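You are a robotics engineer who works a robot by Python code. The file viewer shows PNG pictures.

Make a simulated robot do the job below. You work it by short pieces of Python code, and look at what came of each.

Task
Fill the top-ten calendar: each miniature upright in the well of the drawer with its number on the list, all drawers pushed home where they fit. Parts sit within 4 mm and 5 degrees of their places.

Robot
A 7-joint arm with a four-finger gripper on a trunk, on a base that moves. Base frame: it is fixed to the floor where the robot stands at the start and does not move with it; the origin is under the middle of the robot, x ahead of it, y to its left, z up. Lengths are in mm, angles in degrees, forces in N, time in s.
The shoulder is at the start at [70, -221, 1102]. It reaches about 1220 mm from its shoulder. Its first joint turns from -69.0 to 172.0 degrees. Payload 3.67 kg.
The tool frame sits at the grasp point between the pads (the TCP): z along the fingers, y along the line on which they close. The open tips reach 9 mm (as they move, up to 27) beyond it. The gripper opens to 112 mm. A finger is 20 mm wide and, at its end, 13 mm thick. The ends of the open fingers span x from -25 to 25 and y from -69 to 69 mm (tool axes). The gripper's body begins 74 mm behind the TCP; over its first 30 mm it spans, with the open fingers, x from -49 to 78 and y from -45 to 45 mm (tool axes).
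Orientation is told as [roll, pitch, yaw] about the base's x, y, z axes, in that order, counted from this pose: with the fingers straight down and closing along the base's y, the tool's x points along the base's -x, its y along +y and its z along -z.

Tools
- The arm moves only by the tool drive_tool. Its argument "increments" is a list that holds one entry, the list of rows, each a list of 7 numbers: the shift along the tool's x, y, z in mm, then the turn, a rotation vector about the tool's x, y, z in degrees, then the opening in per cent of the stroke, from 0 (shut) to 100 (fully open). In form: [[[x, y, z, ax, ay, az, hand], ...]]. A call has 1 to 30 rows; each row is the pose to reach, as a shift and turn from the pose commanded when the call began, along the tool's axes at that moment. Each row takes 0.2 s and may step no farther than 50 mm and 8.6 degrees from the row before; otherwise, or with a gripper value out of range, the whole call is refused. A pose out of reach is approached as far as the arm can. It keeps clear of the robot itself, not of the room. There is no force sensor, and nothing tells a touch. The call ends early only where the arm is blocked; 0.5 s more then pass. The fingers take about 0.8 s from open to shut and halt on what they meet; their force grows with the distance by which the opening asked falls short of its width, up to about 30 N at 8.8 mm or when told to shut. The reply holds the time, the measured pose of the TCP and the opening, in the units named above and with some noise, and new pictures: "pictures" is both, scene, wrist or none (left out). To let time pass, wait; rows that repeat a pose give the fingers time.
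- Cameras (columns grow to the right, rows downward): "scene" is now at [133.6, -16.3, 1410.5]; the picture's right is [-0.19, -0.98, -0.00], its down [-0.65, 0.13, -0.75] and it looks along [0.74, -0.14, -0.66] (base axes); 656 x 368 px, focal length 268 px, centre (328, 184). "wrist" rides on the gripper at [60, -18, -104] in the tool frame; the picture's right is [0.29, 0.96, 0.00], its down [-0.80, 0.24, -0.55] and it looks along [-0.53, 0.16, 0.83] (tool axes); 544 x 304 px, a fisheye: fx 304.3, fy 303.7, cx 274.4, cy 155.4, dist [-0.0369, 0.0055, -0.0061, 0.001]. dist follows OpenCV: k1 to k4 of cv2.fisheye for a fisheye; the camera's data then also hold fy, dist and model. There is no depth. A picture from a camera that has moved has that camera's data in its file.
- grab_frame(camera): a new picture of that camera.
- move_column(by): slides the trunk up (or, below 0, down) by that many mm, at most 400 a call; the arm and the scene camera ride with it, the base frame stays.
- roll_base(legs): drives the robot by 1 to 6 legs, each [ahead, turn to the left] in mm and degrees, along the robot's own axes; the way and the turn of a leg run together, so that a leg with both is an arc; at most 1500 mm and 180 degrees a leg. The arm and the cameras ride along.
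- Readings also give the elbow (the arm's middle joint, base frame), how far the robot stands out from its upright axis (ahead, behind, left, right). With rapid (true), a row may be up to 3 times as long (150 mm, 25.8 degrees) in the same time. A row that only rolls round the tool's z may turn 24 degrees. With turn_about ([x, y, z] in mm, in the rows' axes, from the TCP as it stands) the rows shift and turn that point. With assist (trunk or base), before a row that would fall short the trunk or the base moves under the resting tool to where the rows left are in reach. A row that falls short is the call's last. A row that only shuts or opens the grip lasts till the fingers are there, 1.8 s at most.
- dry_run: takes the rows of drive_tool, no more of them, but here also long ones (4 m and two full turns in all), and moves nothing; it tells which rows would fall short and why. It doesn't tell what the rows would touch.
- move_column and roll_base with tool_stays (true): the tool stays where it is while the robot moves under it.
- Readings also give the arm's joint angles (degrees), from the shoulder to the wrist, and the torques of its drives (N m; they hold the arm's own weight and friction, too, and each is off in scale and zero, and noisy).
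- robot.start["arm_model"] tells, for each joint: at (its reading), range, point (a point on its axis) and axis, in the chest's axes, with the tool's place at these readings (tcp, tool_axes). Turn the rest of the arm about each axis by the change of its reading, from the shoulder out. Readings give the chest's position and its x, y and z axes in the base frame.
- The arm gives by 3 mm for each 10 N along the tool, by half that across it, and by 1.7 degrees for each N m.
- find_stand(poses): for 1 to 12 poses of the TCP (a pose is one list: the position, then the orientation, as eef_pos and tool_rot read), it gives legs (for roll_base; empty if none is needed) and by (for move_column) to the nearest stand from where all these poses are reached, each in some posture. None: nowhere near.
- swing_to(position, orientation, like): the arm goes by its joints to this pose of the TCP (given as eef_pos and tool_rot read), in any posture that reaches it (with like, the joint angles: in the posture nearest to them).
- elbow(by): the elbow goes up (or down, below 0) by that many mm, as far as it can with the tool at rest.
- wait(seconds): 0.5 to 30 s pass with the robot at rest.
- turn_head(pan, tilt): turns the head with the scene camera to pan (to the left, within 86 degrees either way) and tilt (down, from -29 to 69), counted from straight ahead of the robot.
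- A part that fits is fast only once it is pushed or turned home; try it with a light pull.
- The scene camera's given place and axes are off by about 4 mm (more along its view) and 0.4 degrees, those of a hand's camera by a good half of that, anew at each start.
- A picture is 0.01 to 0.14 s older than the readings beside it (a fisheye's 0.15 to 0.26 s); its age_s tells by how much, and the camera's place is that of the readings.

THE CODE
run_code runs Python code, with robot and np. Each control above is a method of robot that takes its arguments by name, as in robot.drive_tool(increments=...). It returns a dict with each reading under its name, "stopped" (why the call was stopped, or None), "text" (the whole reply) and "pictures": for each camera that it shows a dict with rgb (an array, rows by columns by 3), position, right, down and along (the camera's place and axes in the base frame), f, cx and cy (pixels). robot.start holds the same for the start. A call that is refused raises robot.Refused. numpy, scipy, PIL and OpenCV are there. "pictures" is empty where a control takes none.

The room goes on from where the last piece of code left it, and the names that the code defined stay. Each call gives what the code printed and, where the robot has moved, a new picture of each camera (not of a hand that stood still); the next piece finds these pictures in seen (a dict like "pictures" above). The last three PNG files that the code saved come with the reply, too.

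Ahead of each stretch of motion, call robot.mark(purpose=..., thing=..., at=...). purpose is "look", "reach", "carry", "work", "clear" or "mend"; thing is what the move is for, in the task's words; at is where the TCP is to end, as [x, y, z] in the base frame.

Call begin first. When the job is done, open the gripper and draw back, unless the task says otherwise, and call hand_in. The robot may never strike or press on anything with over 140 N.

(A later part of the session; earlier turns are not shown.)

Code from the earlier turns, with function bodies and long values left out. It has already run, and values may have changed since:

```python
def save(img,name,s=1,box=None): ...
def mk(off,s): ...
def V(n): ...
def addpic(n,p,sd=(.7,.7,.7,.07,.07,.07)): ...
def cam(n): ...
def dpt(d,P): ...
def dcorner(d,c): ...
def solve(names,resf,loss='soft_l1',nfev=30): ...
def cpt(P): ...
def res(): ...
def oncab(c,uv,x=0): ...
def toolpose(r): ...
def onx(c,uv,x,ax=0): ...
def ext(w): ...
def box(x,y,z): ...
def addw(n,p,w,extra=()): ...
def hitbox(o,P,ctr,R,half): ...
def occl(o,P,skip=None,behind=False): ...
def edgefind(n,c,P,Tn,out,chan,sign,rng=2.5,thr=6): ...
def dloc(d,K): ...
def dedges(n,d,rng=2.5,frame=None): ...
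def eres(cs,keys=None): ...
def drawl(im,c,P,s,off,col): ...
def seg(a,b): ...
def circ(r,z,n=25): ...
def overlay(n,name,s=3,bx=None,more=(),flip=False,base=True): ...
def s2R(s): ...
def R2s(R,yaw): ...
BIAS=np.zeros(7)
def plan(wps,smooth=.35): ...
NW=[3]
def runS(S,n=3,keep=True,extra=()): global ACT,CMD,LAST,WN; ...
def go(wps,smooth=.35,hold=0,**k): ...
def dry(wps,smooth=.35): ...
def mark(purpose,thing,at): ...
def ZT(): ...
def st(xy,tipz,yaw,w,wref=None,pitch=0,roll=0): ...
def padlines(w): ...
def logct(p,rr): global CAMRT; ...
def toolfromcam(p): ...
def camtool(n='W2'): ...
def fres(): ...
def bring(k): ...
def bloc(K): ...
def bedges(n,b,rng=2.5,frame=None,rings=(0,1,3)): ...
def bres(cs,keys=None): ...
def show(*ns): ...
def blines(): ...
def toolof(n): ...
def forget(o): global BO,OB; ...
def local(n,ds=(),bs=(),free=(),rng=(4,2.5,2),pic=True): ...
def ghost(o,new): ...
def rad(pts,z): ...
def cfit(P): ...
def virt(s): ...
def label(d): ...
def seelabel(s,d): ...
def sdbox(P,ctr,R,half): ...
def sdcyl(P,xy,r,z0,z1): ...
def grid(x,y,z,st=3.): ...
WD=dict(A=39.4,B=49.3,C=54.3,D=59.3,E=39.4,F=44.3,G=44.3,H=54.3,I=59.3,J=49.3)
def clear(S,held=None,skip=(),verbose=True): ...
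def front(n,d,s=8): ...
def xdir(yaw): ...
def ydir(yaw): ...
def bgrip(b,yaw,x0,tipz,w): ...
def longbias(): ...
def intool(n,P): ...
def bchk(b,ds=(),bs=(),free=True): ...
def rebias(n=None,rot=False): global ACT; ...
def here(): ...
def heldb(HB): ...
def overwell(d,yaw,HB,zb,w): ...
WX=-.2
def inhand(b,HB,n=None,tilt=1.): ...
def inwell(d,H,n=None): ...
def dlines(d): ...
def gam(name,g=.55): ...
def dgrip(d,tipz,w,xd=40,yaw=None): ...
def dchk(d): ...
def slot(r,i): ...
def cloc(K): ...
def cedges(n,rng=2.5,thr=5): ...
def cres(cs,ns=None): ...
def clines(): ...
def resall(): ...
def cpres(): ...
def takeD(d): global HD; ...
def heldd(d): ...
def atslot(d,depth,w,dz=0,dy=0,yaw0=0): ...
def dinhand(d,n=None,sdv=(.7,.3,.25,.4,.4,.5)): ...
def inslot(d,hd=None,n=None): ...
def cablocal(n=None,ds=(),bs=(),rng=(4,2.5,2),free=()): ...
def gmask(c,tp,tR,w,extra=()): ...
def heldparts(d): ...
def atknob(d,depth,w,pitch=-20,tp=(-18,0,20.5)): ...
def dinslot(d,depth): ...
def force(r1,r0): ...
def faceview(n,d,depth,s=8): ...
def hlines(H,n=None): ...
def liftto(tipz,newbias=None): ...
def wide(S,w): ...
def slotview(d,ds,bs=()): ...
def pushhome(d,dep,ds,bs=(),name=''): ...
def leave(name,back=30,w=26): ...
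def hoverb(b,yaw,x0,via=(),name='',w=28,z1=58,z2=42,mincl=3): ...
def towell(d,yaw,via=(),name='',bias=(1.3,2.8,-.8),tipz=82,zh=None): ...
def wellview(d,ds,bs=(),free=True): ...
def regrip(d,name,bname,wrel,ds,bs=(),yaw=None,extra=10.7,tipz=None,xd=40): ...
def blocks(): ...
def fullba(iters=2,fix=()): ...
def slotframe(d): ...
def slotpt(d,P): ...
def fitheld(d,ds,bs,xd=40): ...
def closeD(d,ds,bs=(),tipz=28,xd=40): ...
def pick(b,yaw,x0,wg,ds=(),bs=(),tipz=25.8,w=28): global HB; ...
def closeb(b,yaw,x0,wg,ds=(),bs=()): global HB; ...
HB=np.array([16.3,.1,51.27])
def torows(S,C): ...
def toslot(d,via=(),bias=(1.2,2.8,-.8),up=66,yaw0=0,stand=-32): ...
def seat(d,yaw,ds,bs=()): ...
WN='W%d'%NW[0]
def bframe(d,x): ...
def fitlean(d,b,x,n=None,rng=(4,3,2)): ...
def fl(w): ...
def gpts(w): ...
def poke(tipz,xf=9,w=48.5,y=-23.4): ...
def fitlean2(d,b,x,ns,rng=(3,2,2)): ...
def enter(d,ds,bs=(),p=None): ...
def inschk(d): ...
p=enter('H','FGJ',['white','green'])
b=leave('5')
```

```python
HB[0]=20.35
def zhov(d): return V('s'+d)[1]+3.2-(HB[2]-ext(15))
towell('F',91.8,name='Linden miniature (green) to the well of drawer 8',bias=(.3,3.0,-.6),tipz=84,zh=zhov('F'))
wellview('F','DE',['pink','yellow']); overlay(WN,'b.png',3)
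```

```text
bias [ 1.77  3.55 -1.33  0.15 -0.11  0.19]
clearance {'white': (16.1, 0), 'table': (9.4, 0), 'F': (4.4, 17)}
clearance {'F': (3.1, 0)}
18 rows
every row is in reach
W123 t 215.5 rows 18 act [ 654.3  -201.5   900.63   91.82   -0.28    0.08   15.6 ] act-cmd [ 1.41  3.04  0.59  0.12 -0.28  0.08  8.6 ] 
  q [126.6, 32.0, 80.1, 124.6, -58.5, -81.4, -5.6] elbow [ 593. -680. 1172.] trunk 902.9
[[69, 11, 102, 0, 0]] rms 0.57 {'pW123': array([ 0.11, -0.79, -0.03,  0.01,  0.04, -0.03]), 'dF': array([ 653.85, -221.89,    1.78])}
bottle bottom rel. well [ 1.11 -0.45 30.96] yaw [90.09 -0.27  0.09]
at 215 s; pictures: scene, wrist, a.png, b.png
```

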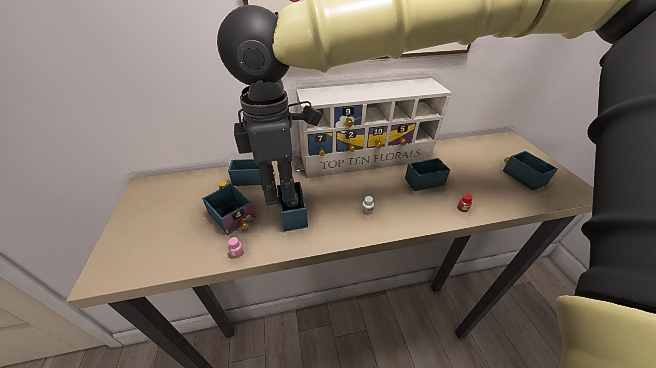

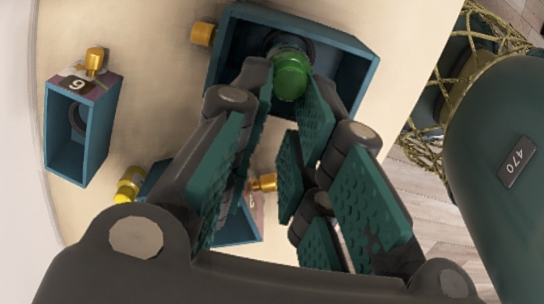

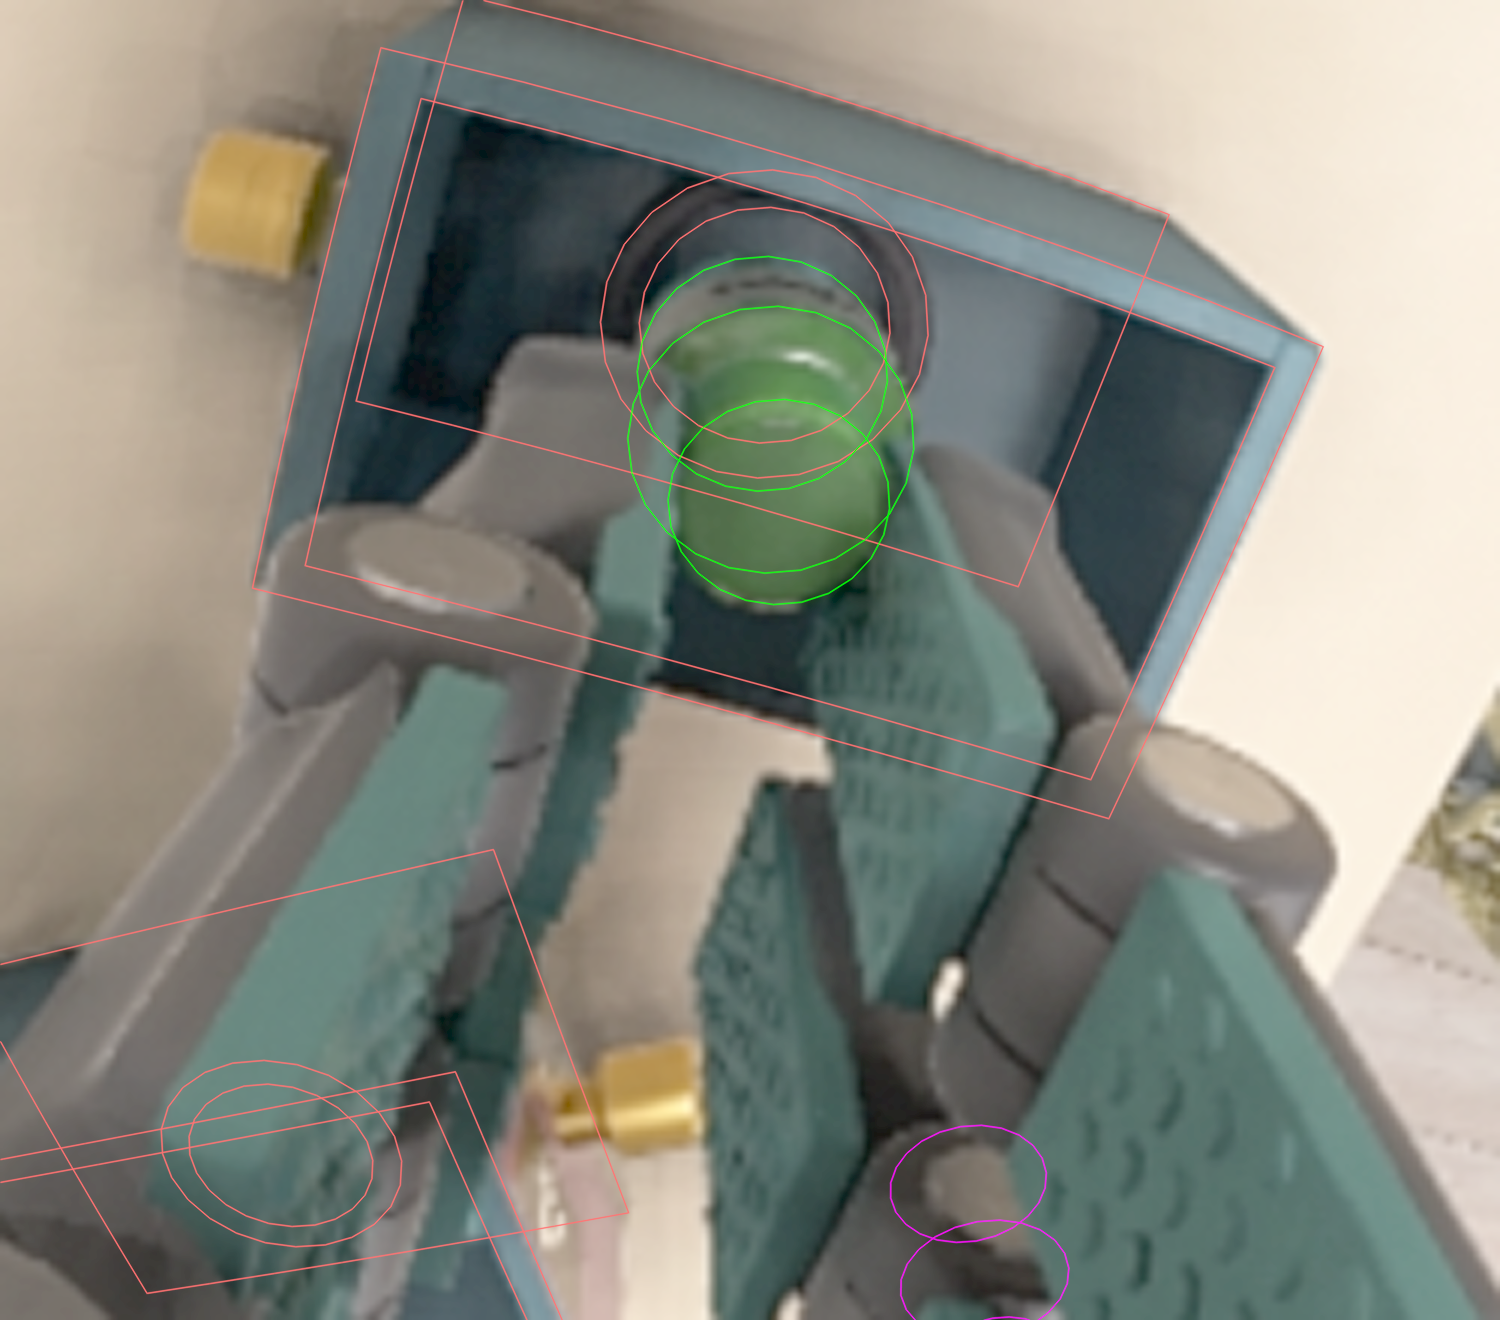

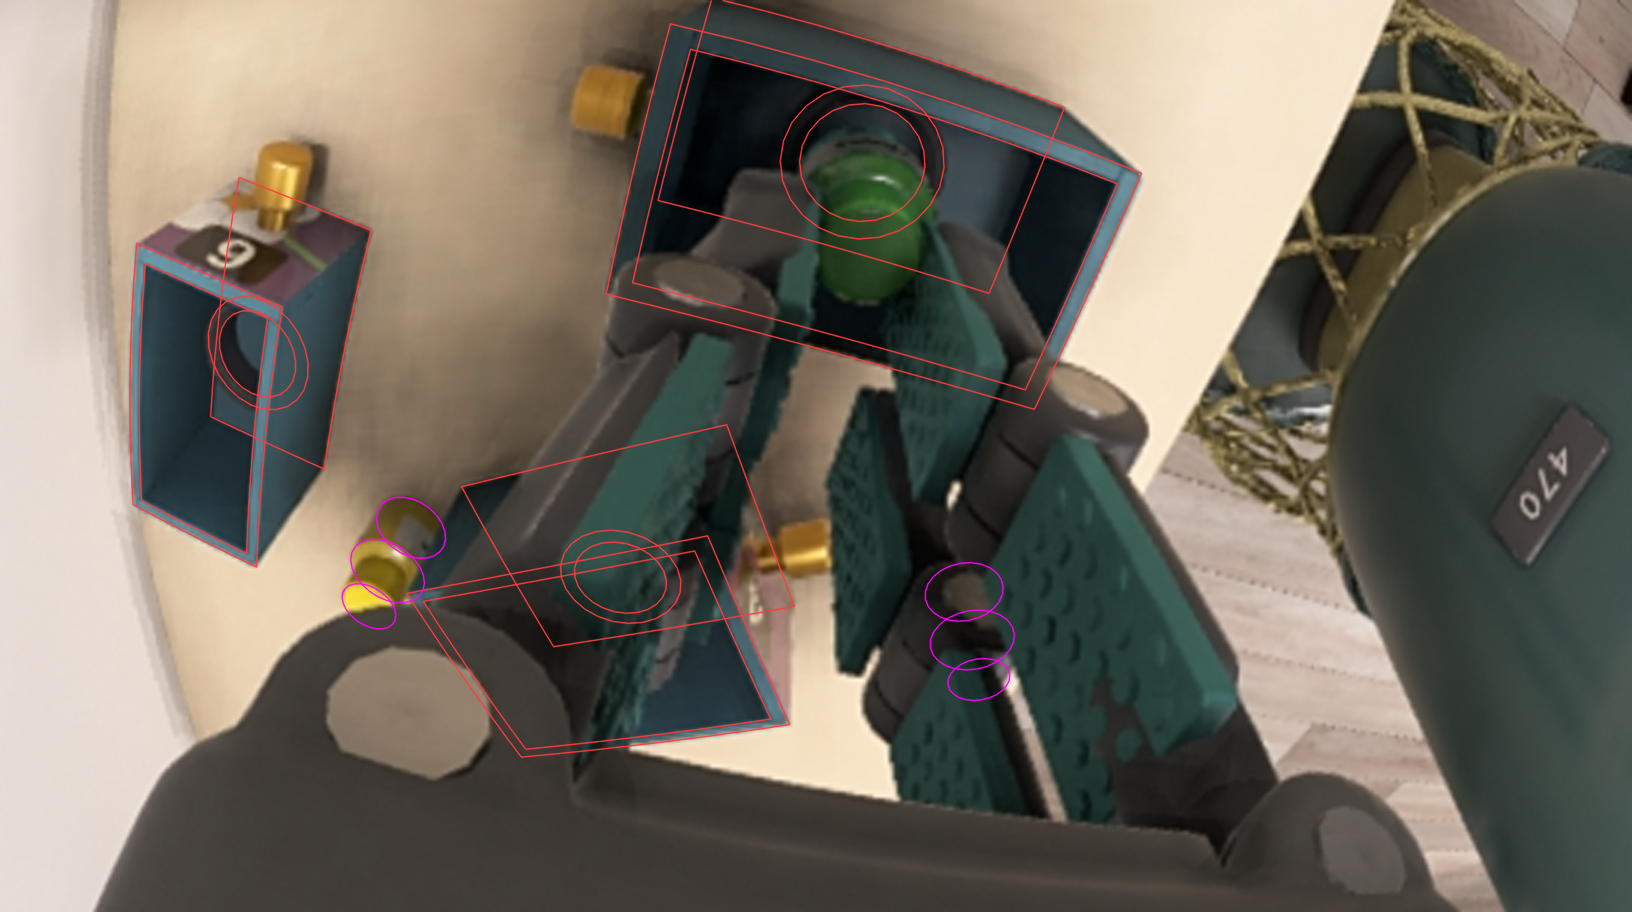

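```python
seat('F',91.8,'DE')
```

```text
bottle bottom rel. well [ 1.11 -0.45 30.96] yaw [90.09 -0.27  0.09]
bias [ 1.47  2.33  0.16  0.17 -0.27  0.09]
W124 t 216.3 rows 3 act [ 652.05 -202.46  884.27   91.86   -0.25    0.05   15.6 ] act-cmd [ 0.35  1.43 -0.21  0.16 -0.25  0.05  8.6 ] 
  q [126.1, 31.9, 79.0, 125.7, -59.7, -80.0, -4.9] elbow [ 593. -678. 1168.] trunk 902.9
[[66, 6, 102]] rms 0.58 {'pW124': array([-0.38,  1.19, -2.06, -0.04, -0.06, -0.04]), 'dF': array([ 653.85, -221.89,    1.78])}
bottle bottom rel. well [-0.6  -0.53 17.45] yaw [90.09 -0.31 -0.01]
bias [ 0.86  1.51  2.21  0.16 -0.31 -0.01]
W125 t 217.6 rows 4 act [ 652.03 -202.09  872.7    91.85   -0.06    0.11   15.6 ] act-cmd [-0.1   1.22  2.97  0.15 -0.06  0.11  8.6 ] 
  q [125.3, 31.6, 78.5, 126.1, -60.9, -79.5, -4.4] elbow [ 601. -676. 1166.] trunk 902.8
[[57, 3, 102]] rms 0.63 {'pW125': array([-0.72,  0.3 ,  0.1 , -0.01, -0.04, -0.04]), 'dF': array([ 653.82, -221.92,    1.66])}
bottle bottom rel. well [-0.48  0.13  3.61] yaw [90.2  -0.08  0.06]
force [  1.5  -0.1 -12.2]
at 218 s; pictures: scene, wrist, a.png
```

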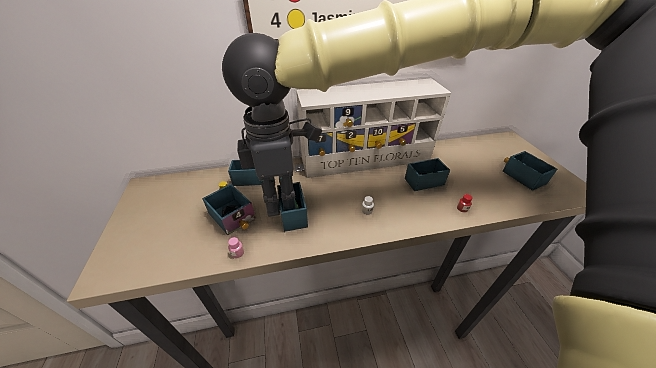

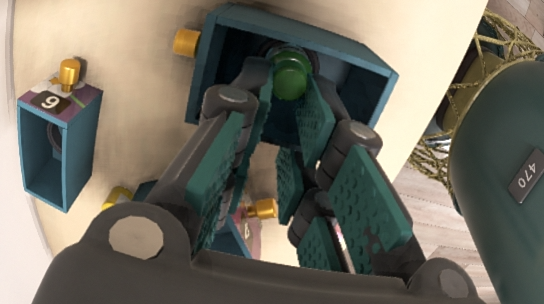

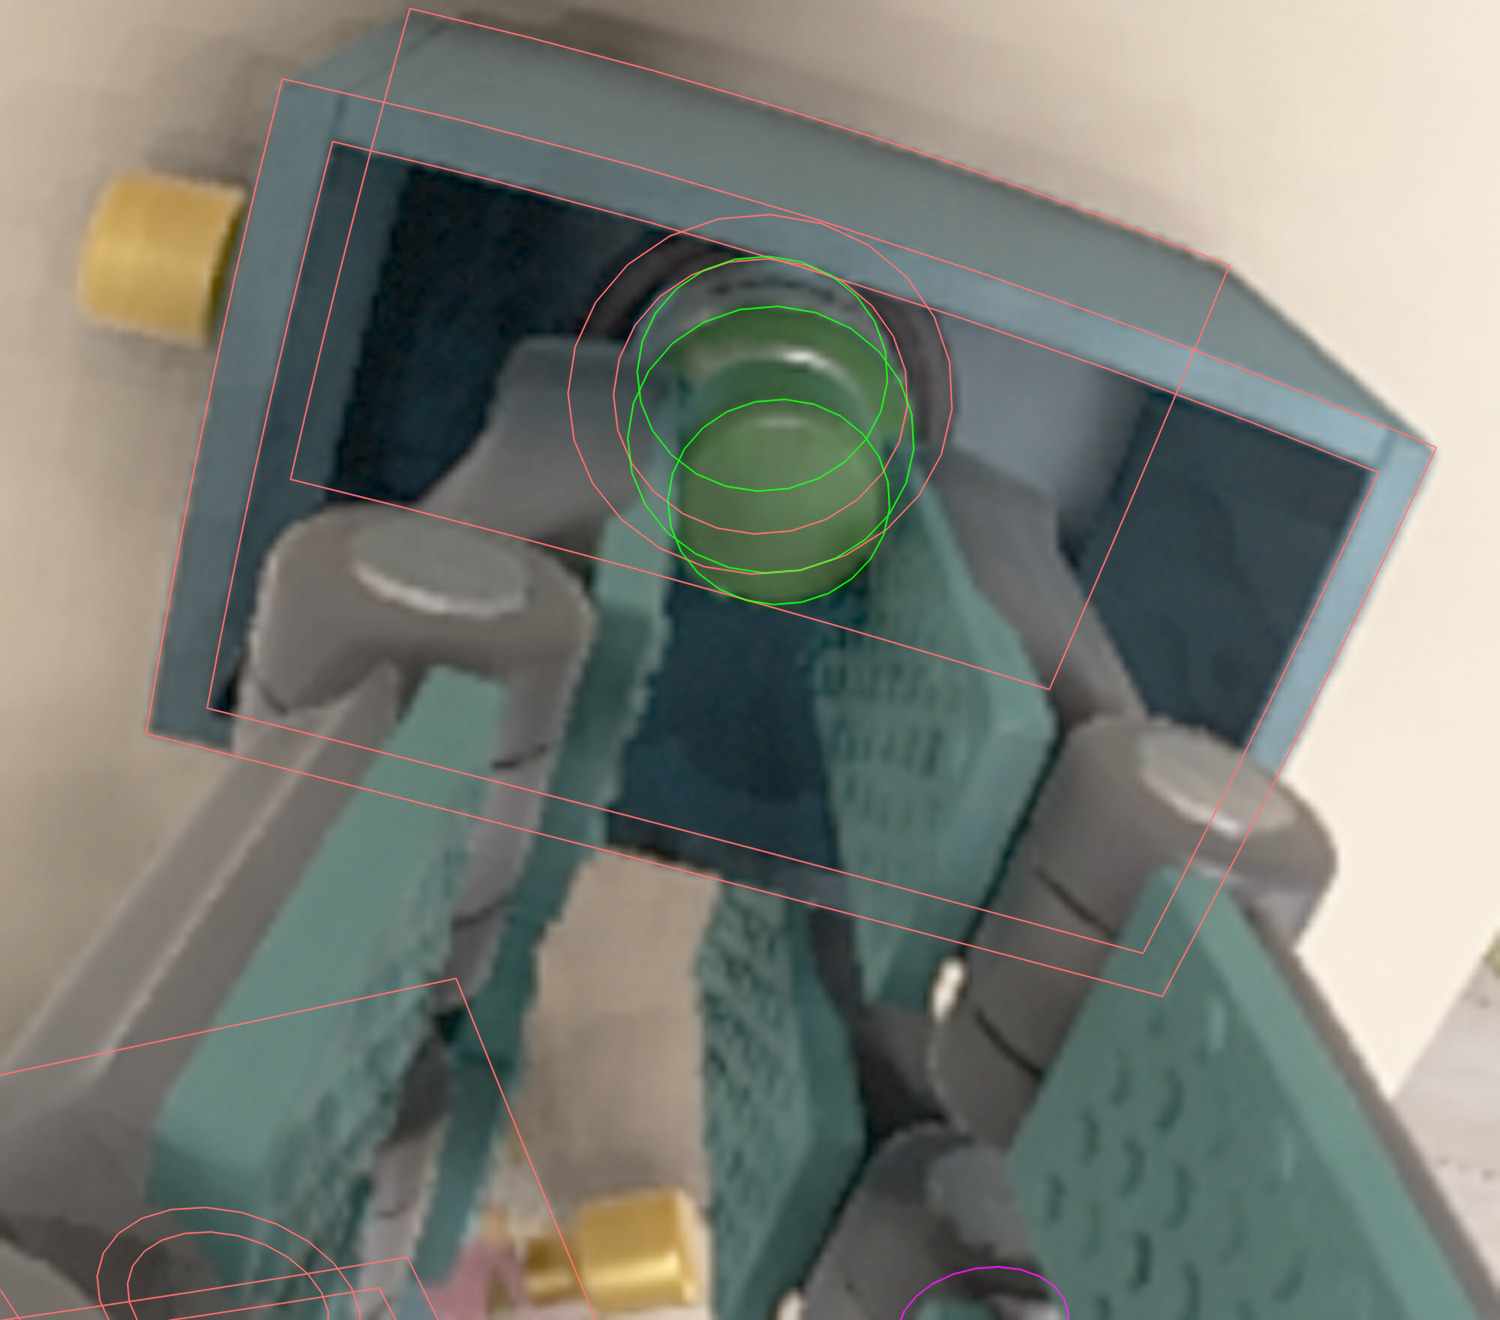

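```python
def regrip(d,name,bname,wrel,ds,bs=(),yaw=None,extra=10.7,tipz=None,xd=40,via=()):
    rebias(); relief=max(0,BIAS[2]+.5); BIAS[2]=min(BIAS[2],-.5); h=V('s'+d)[1]
    a0=here(); a0[2]+=relief; a=a0.copy(); a[6]=wrel; b=a.copy(); b[2]=ZT()+h+9+ext(16)
    c=clear(a-BIAS); assert c[d][0]>1.2
    mark('clear',bname,b); runS(np.array([a0,a] if relief>1.2 else [a])-BIAS,n=1)
    w=WD[d]+extra; tipz=tipz or h-22
    wp=[(b,80)]+list(via)+[(dgrip(d,h+10,w,xd,yaw),120),(dgrip(d,h+3,w,xd,yaw),60)]
    c=clear(plan(wp,.25)); c2=clear(dgrip(d,tipz,w,xd,yaw)-BIAS); assert min(v[0] for v in c2.values())>2.5 and min(v[0] for v in c.values())>1
    mark('reach','drawer '+name,dgrip(d,tipz,w,xd,yaw)); go(wp,smooth=.25)
    ghost(d,d+'4'+str(NW[0])); local(WN,ds=d+ds,bs=bs,free=['d'+d],rng=(4,2.5,2)); dchk(d)
    overlay(WN,'b.png',3,more=[dpt(d,l+[WX,0,3.3]) for l in blines()]); gam('b.png',.7); save(front(WN,d),'c.png')
regrip('F','8','Linden miniature (green)',23.5,'D',['white','pink'],yaw=182)
```

```text
bias [ 0.55  1.78  3.06  0.17 -0.08  0.06]
clearance {'F': (3.1, 0)}
W126 t 218.3 rows 2 act [ 652.78 -200.88  872.29   91.85    0.06    0.18   23.5 ] act-cmd [ 0.65  2.43 -0.99  0.15  0.06  0.18  0.  ] 
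  q [125.4, 31.6, 78.5, 126.1, -60.8, -79.6, -4.5] elbow [ 599. -674. 1167.] trunk 902.5
clearance {'F': (2.7, 1), 'cab': (3.3, 10)}
clearance {'F': (5.1, 0), 'cab': (19.1, 0)}
W127 t 221.8 rows 15 act [ 694.41 -218.62  900.43  181.42   -0.11   -0.26   54.3 ] act-cmd [ 1.16  3.91  0.51 -0.14 -0.11 -0.26 -0.7 ] 
  q [113.3, 34.2, 92.1, 121.0, -65.5, -92.7, -94.9] elbow [ 632. -697. 1081.] trunk 902.3
[[68, 89, 0, 0]] rms 0.77 {'pW127': array([ 0.2 ,  0.04,  0.63, -0.02,  0.02, -0.  ]), 'dF': array([ 653.81, -221.64,    1.74])}
TCP in drawer [40.33  1.43 53.84] yaw [-0.31 -0.13 -0.24]
at 222 s; pictures: scene, wrist, b.png, c.png
```

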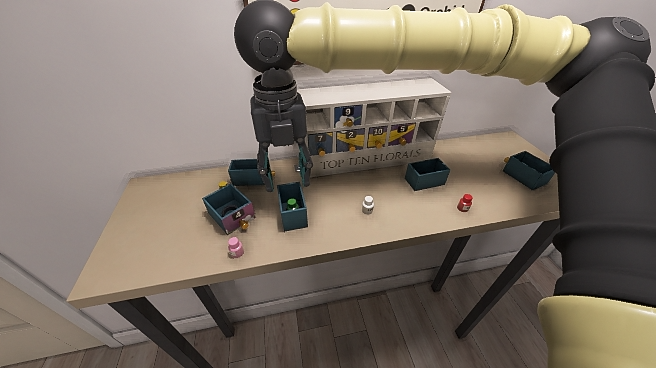

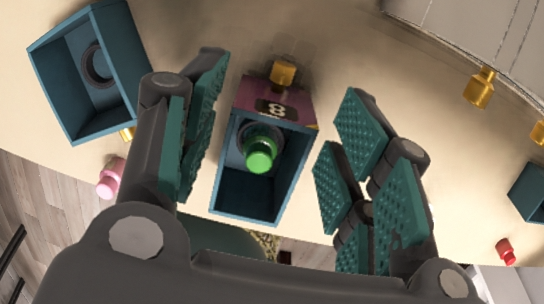

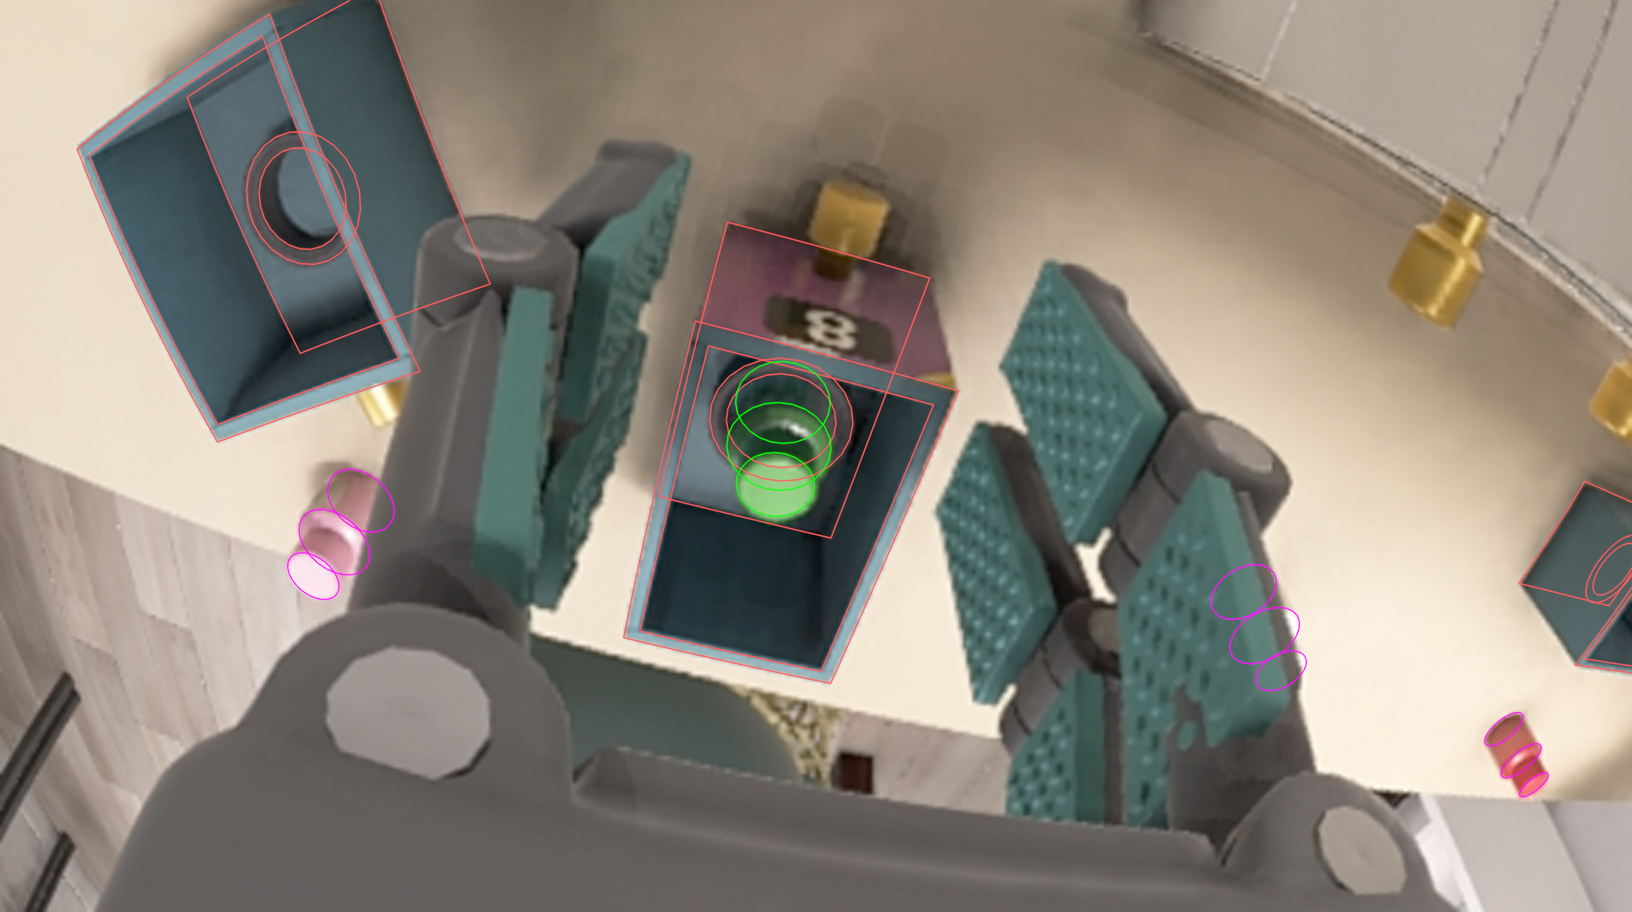

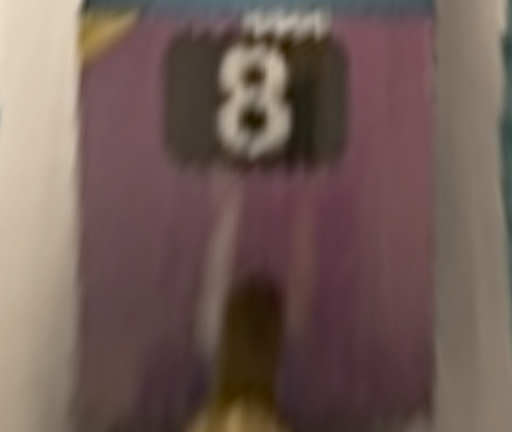

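```python
closeD('F','D',['red'],tipz=28)
z=ZT()+28+68+ext(45); wg=WD['F']-8.5
via=[(np.array([655,-235,z,160,0,0,wg]),200),(np.array([635,-330,z,100,0,0,wg]),200)]
wp=toslot('F',via=via)
```

```text
bias [ 0.83  3.56  0.04 -0.13 -0.13 -0.24]
W128 t 224.0 rows 6 act [ 692.39 -218.82  873.76  181.89   -0.25   -0.33   45.3 ] act-cmd [-0.57  5.16 -0.31  0.25 -0.25 -0.33  9.5 ] 
  q [112.2, 34.5, 90.4, 122.5, -67.3, -90.8, -94.9] elbow [ 634. -695. 1075.] trunk 902.3
[[105, 53]] rms 0.65 {'pW128': array([ 0.44, -0.24, -0.31, -0.02,  0.03,  0.04])}
[[37, 105, 53]] rms 0.62 {'pW128': array([ 0.5 , -0.28, -0.37, -0.03,  0.02,  0.04]), 'dF': array([ 654.06, -220.51,    2.15])}
TCP in drawer [38.88 -0.17 27.84] yaw [-0.28 -0.28 -0.29]
HD [-38.61   0.3   54.62] [-0.29  0.28 -0.28]
bias [-0.04  4.76 -0.12  0.23 -0.28 -0.29]
clearance {'cab': (4.5, 29), 'table': (7.1, 0), 'knobA': (22.5, 20), 'G': (18.3, 29), 'knobH': (14.8, 22)}
30 rows
every row is in reach
at 224 s; pictures: scene, wrist, c.png
```

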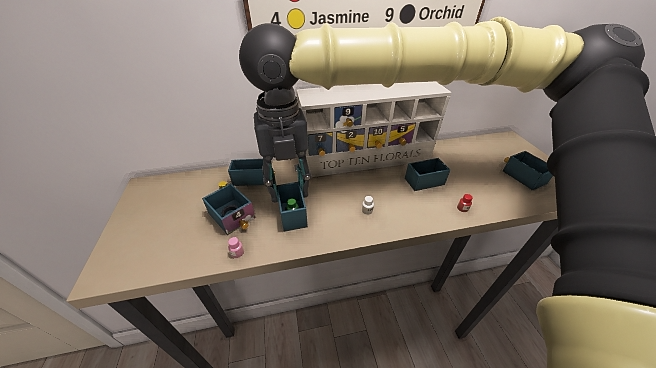

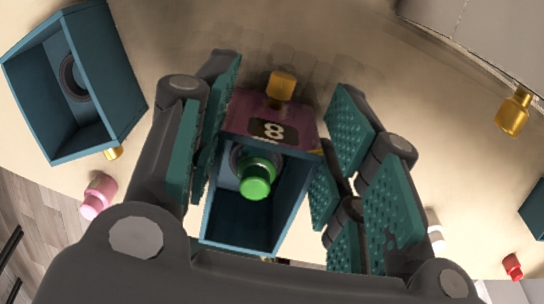

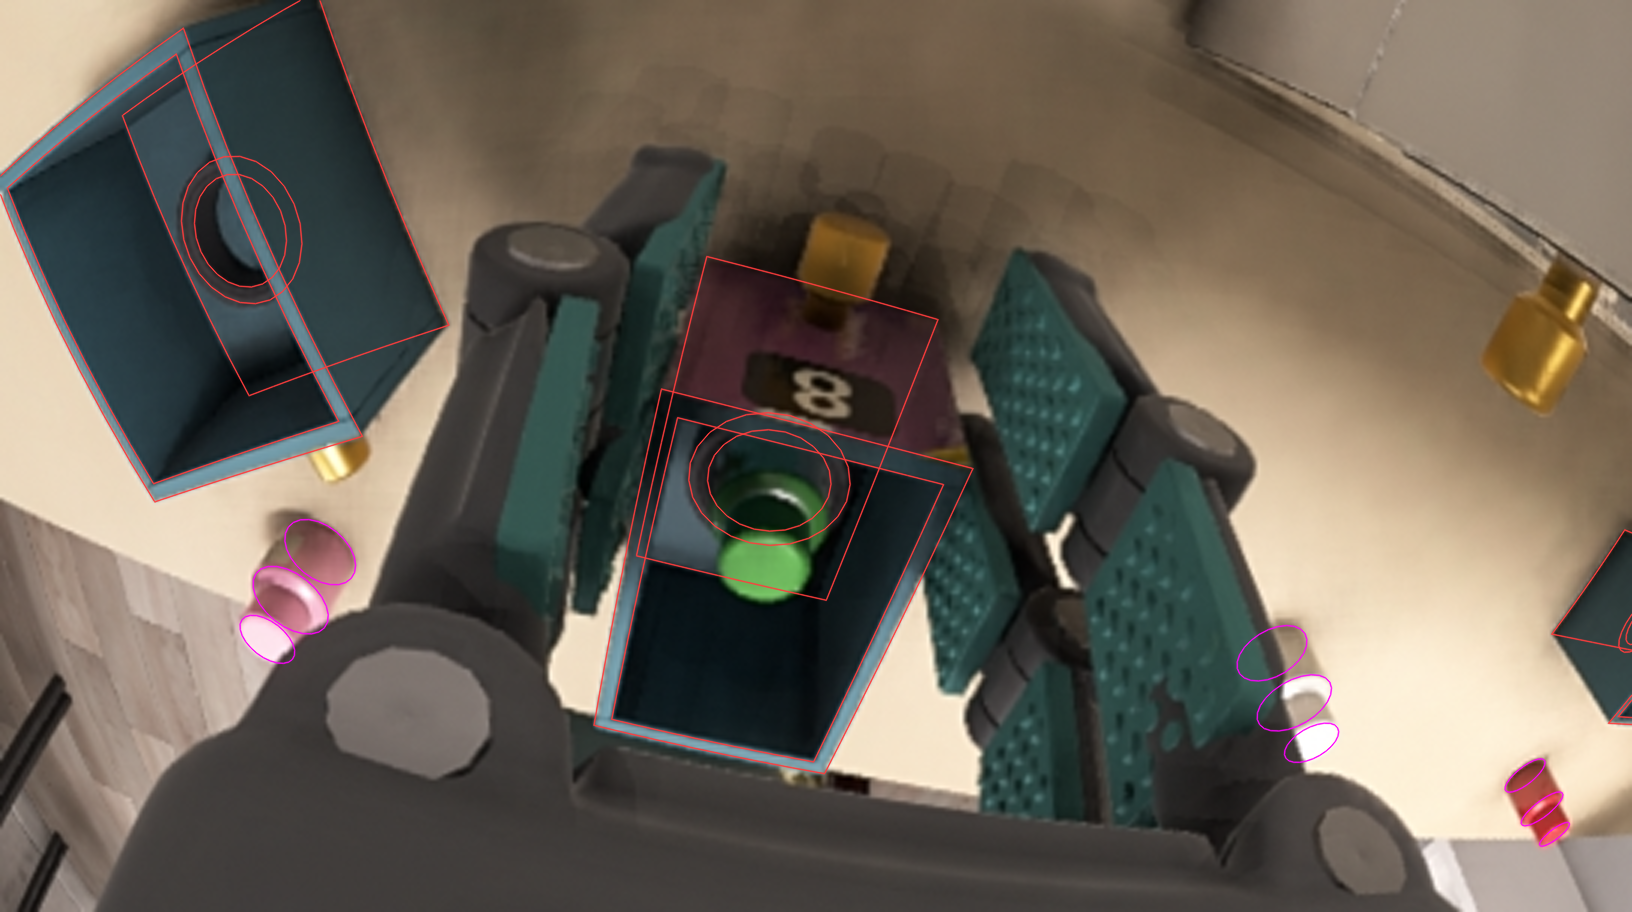

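```python
mark('carry','drawer 8 to its slot',atslot('F',48,40)); go(wp,extra=heldparts('F')); hd,ls=dinhand('F'); p=slotview('F','GJ',['white','red'])
```

```text
W129 t 230.4 rows 30 act [ 679.65 -539.2   934.2     0.     -0.23   -0.14   45.3 ] act-cmd [ 0.36  0.76 -0.88  0.16  0.05  0.15  9.5 ] 
  q [140.3, 67.8, 65.2, 124.4, -63.0, -98.6, 53.3] elbow [ 374. -896. 1068.] trunk 902.5
drawer in hand 39 [-0.18  0.18  0.17  0.31  0.35 -0.02] rms 0.58
[13, 26, 45, 44, 0] rms 0.56 [ 1.    0.05 -0.52  0.01 -0.04 -0.03] sd [0.19 0.16 0.12 0.04 0.03 0.02]
back of drawer rel. slot (depth,y,z) [-5.89 -1.19  0.02] rot [ 0.1   0.04 -0.03]
at 230 s; pictures: scene, wrist, a.png
```

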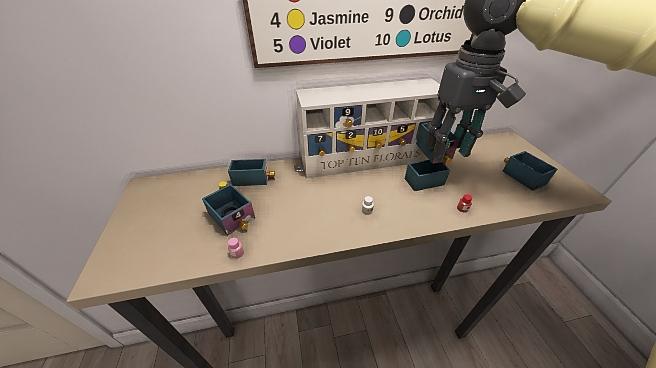

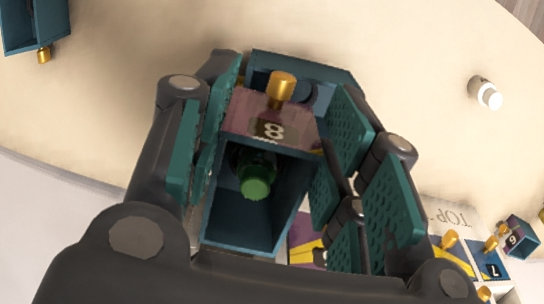

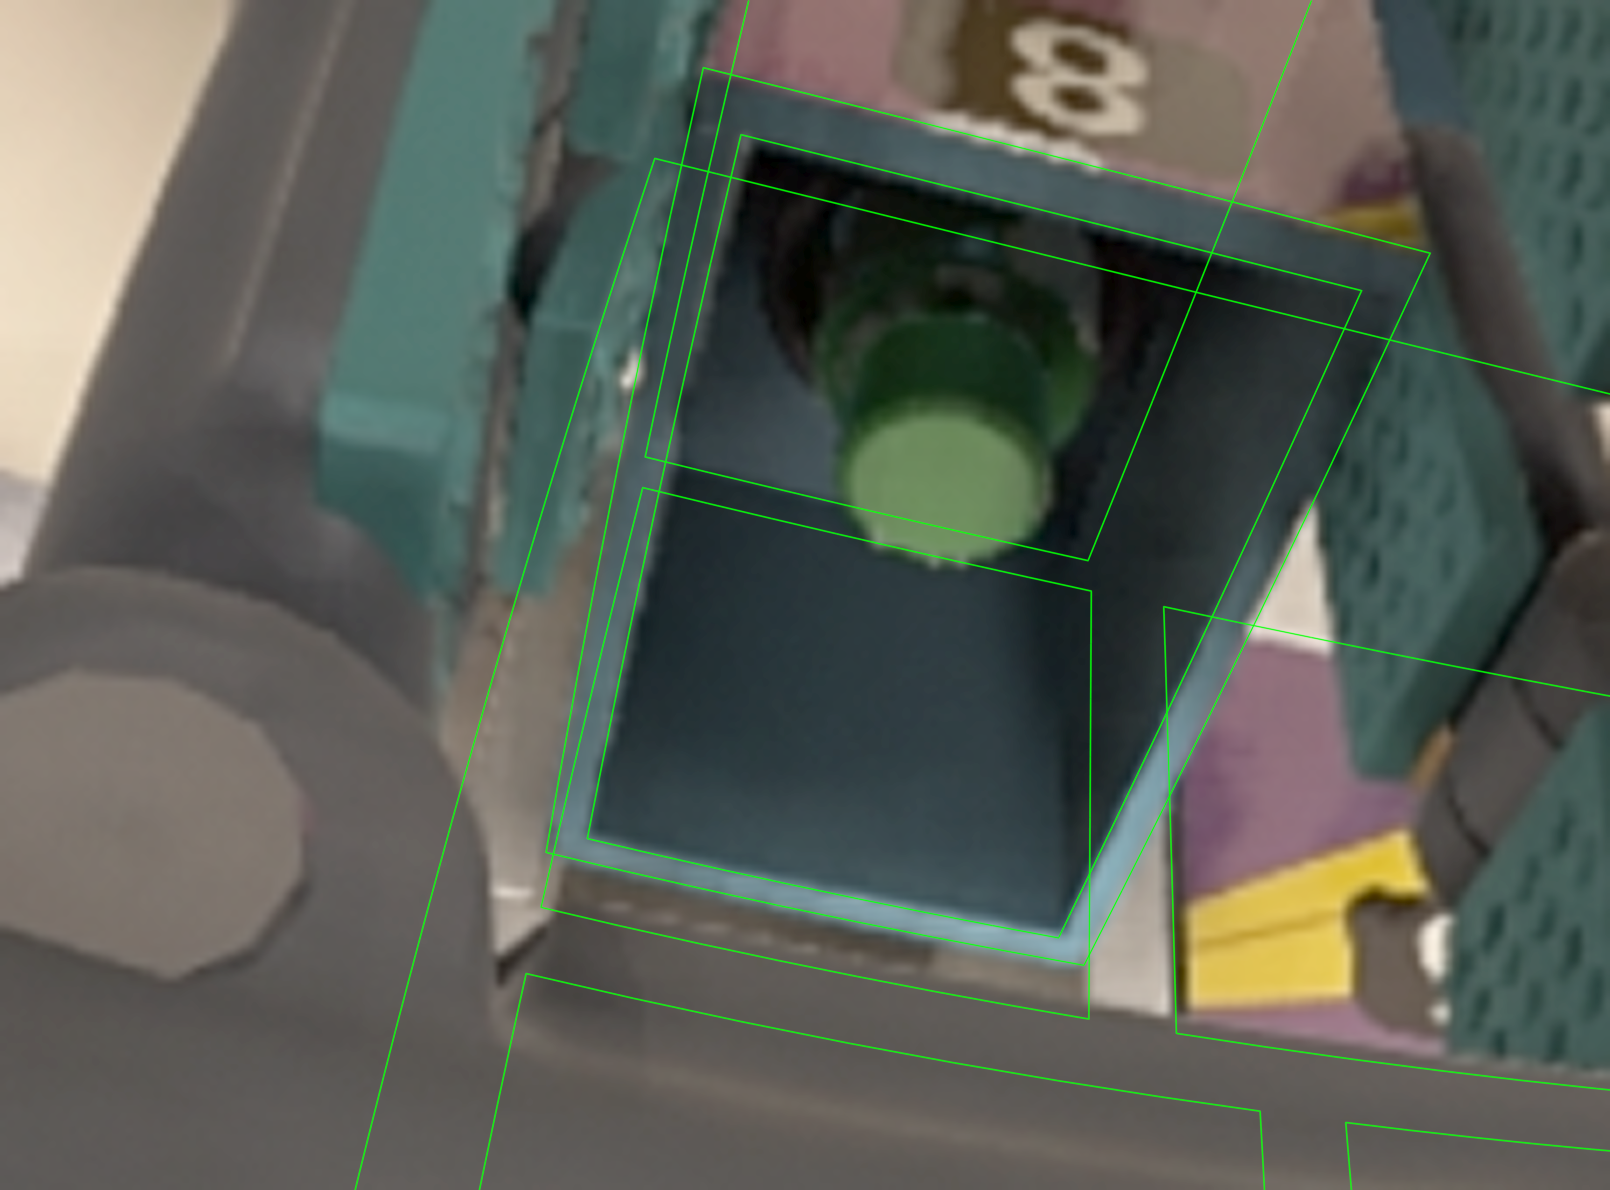

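```python
inschk('F'); p=enter('F','GJ',['white'])
```

```text
clearance {'cab': (1.6, 0), 'knobH': (15.3, 0)}
back of drawer rel. slot (depth,y,z) [-5.89 -1.19  0.02] rot [ 0.1   0.04 -0.03]
bias [-0.14  1.55 -0.43  0.17  0.04  0.1 ]
W130 t 231.3 rows 3 act [ 682.3  -536.9   934.02    0.05   -0.29   -0.26   45.3 ] act-cmd [-0.63  1.99 -0.83  0.17 -0.01  0.03  9.5 ] 
  q [140.1, 67.4, 65.1, 124.1, -63.1, -98.3, 53.2] elbow [ 373. -893. 1069.] trunk 902.5
[14, 40, 41, 46] rms 0.61 [ 0.57  0.97  0.2  -0.03 -0.05  0.01] sd [0.17 0.15 0.12 0.04 0.03 0.02]
back of drawer rel. slot (depth,y,z) [-1.84  0.94 -0.08] rot [ 0.01 -0.05 -0.03]
bias [ 0.17  2.72 -0.42  0.14 -0.05  0.01]
W131 t 232.0 rows 2 act [ 684.15 -537.56  934.55    0.08   -0.18   -0.14   45.3 ] act-cmd [ 0.82  2.15 -0.26  0.17  0.09  0.15  9.5 ] 
  q [140.1, 67.4, 65.0, 124.0, -63.2, -98.3, 53.0] elbow [ 373. -898. 1071.] trunk 902.5
[13, 38, 41, 44] rms 0.52 [ 0.86 -0.83  0.71  0.02 -0.09  0.01] sd [0.17 0.15 0.13 0.04 0.03 0.02]
back of drawer rel. slot (depth,y,z) [-1.45  0.16 -1.23] rot [ 0.08  0.09 -0.03]
bias [ 0.31  2.69 -1.33  0.11  0.1   0.08]
W132 t 232.5 rows 2 act [ 683.66 -536.81  934.34    0.11   -0.23   -0.33   45.3 ] act-cmd [ 0.48  3.   -1.24  0.18  0.05 -0.04  9.5 ] 
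  q [140.2, 67.4, 65.1, 124.0, -63.1, -98.3, 53.1] elbow [ 373. -898. 1071.] trunk 902.5
[13, 41, 41, 44] rms 0.47 [-0.03  0.14  0.21 -0.03 -0.08  0.09] sd [0.16 0.15 0.13 0.04 0.03 0.02]
back of drawer rel. slot (depth,y,z) [-1.    0.11 -0.3 ] rot [-0.05  0.01 -0.05]
bias [ 0.82  2.9  -1.29  0.06  0.01 -0.05]
W133 t 233.5 rows 4 act [ 692.67 -538.57  934.81    0.04   -0.16   -0.2    45.3 ] act-cmd [ 0.49  1.41 -0.96  0.05  0.11  0.09  9.5 ] 
  q [139.9, 66.7, 64.8, 122.9, -63.3, -98.0, 52.5] elbow [ 380. -894. 1074.] trunk 902.5
[16, 61, 37, 43] rms 0.65 [ 1.49 -0.48 -0.43  0.03 -0.05  0.05] sd [0.15 0.15 0.13 0.04 0.03 0.02]
back of drawer rel. slot (depth,y,z) [ 6.48 -0.38  0.09] rot [ 0.07  0.14 -0.07]
force [ 0.2 -0.   0.1]
bias [-0.57  2.54 -0.91 -0.02  0.14  0.07]
W134 t 235.1 rows 6 act [ 733.11 -536.93  935.29    0.09   -0.26   -0.28   45.3 ] act-cmd [0.43 2.48 0.3  0.04 0.02 0.   9.5 ] 
  q [137.8, 63.4, 64.5, 117.9, -64.2, -96.8, 49.9] elbow [ 401. -878. 1084.] trunk 899.9
[18, 68, 0, 42] rms 0.66 [-0.16  0.3   0.75  0.02  0.02  0.06] sd [0.14 0.15 0.18 0.04 0.04 0.03]
back of drawer rel. slot (depth,y,z) [48.72  0.05  0.17] rot [0.04 0.04 0.01]
force [ 0.  -0.7  2.5]
at 235 s; pictures: scene, wrist, a.png
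```

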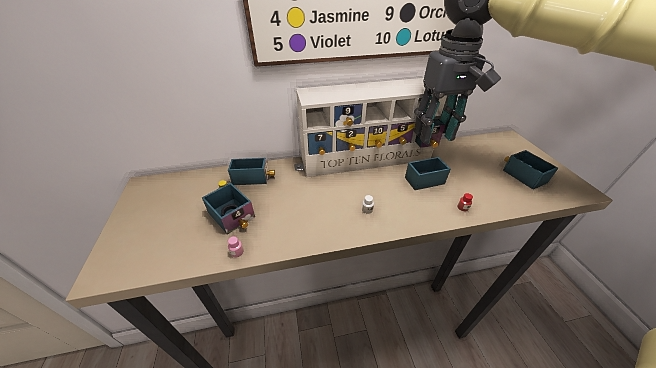

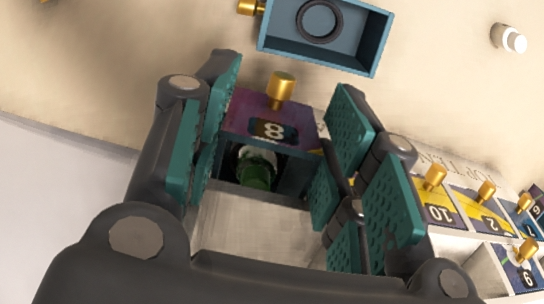

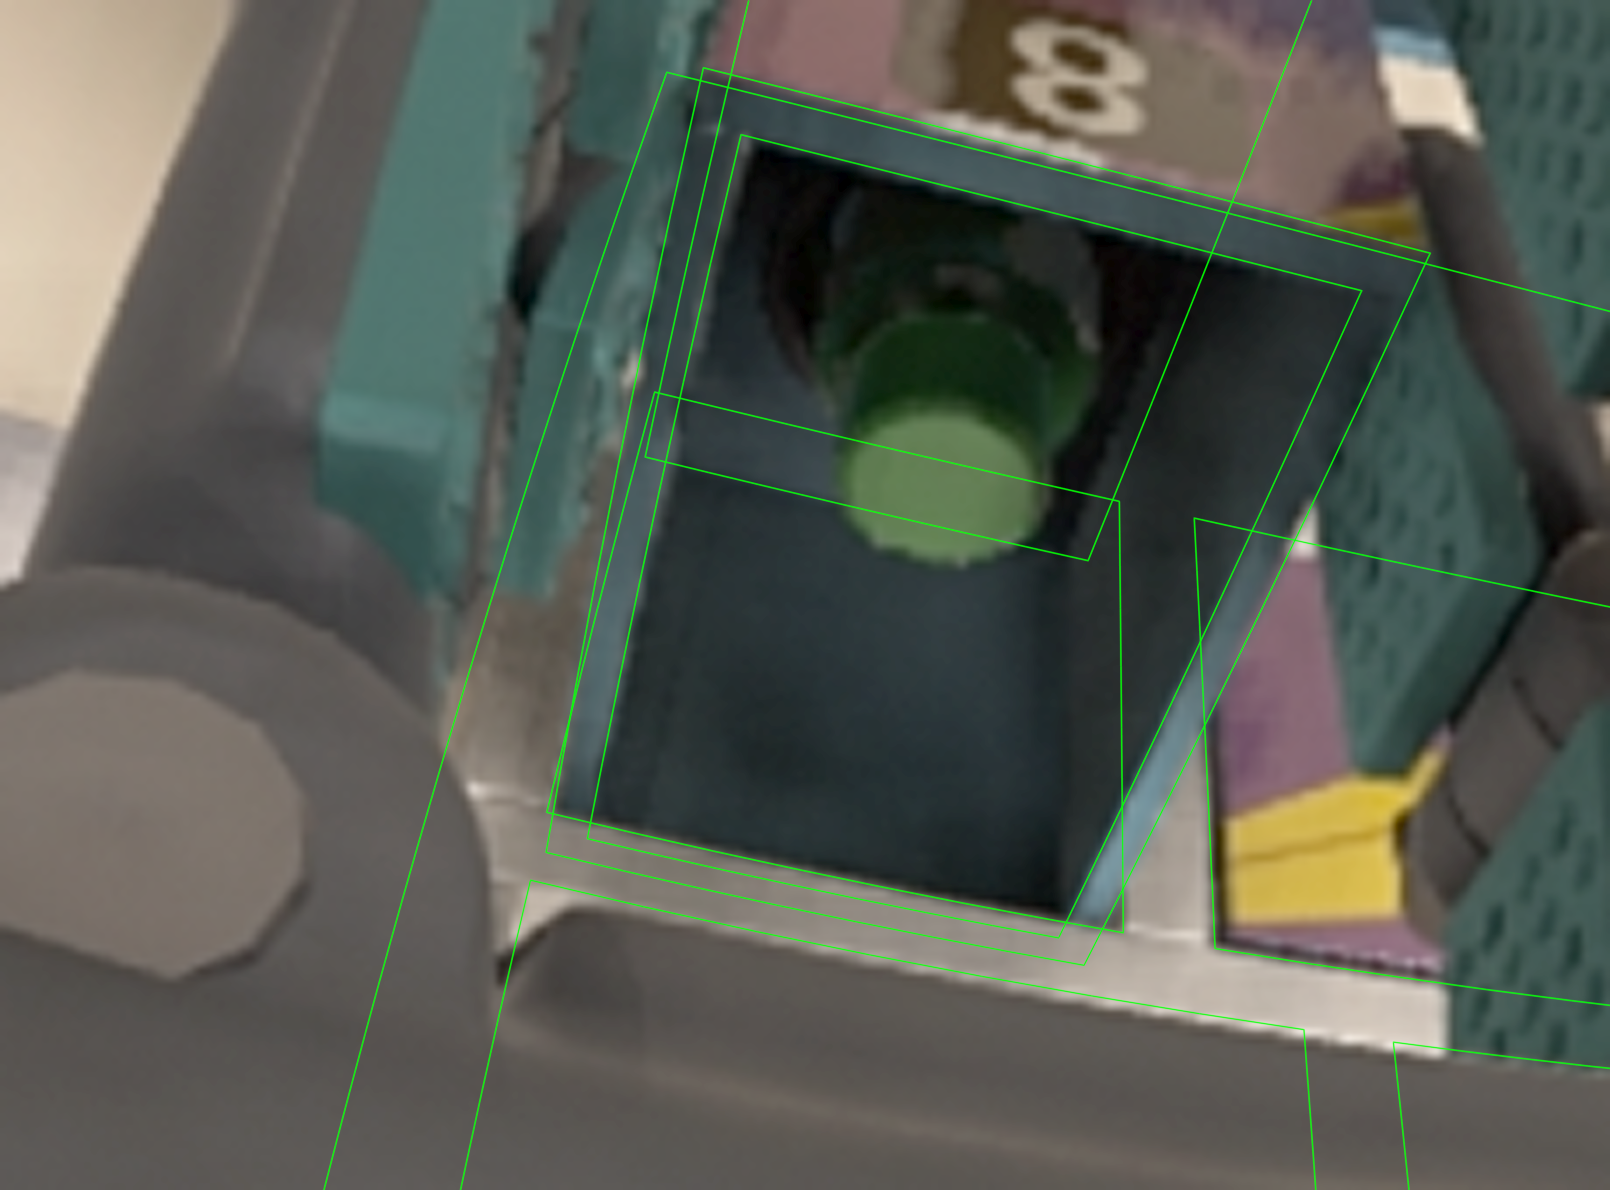

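```python
pushhome('F',p[0]+.2,'GJ',bs=['white'],name='8')
```

```text
bias [ 1.08  2.54 -0.18 -0.01  0.05  0.04]
W135 t 235.6 rows 1 act [ 734.88 -538.19  934.11    0.09   -0.25   -0.16   52.3 ] act-cmd [ 2.21  1.22 -0.88  0.14  0.03  0.13  0.  ] 
  q [137.8, 63.5, 64.5, 117.9, -64.3, -96.8, 49.8] elbow [ 401. -878. 1084.] trunk 899.9
clearance {'cab': (5.4, 0), 'knobH': (12.6, 1), 'G': (11.5, 4)}
clearance {'G': (12.1, 0), 'cab': (2.9, 0)}
W136 t 237.6 rows 6 act [ 697.62 -536.62  906.66    0.34  -19.99   -0.05   25.2 ] act-cmd [-0.66  3.15 -0.48  0.12  0.01 -0.05  0.2 ] 
  q [141.2, 73.5, 64.3, 133.1, -80.4, -87.1, 56.0] elbow [ 337. -914. 1032.] trunk 899.9
[18, 62, 2, 0] rms 0.79 [ 0.16  0.43  0.87 -0.01  0.01  0.01] sd [0.14 0.14 0.15 0.04 0.04 0.04]
knob in tool [-18.97  -1.03  20.33]
knob colour [129.88  94.43  47.8 ]
bias [ 0.22  3.57 -0.67  0.12  0.   -0.03]
W137 t 240.1 rows 8 act [ 727.74 -536.22  906.04    0.27  -19.54   -0.03   12.9 ] act-cmd [-3.12  3.31 -1.1   0.05  0.46 -0.03 10.9 ] 
  q [140.0, 70.7, 63.2, 129.5, -80.8, -85.3, 54.7] elbow [ 356. -906. 1044.] trunk 899.7
[12, 68, 0, 0] rms 0.71 [-0.13  0.02 -0.16 -0.    0.01  0.01] sd [0.12 0.13 0.13 0.05 0.05 0.04]
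press [9.3 2.5 3.9]
W138 t 240.7 rows 2 act [ 727.8  -537.1   906.47    0.28  -19.81   -0.06   12.9 ] act-cmd [ 1.19  2.46 -0.67  0.06  0.19 -0.06 10.9 ] 
  q [140.3, 71.0, 63.2, 129.8, -81.0, -85.3, 54.7] elbow [ 356. -910. 1044.] trunk 901.4
[12, 65, 0, 0] rms 0.72 [ 0.56  0.12  0.35 -0.01  0.03  0.02] sd [0.12 0.13 0.13 0.05 0.05 0.04]
pull [-1.6  0.2  4.8]
at 241 s; pictures: scene, wrist, b.png, a.png
```

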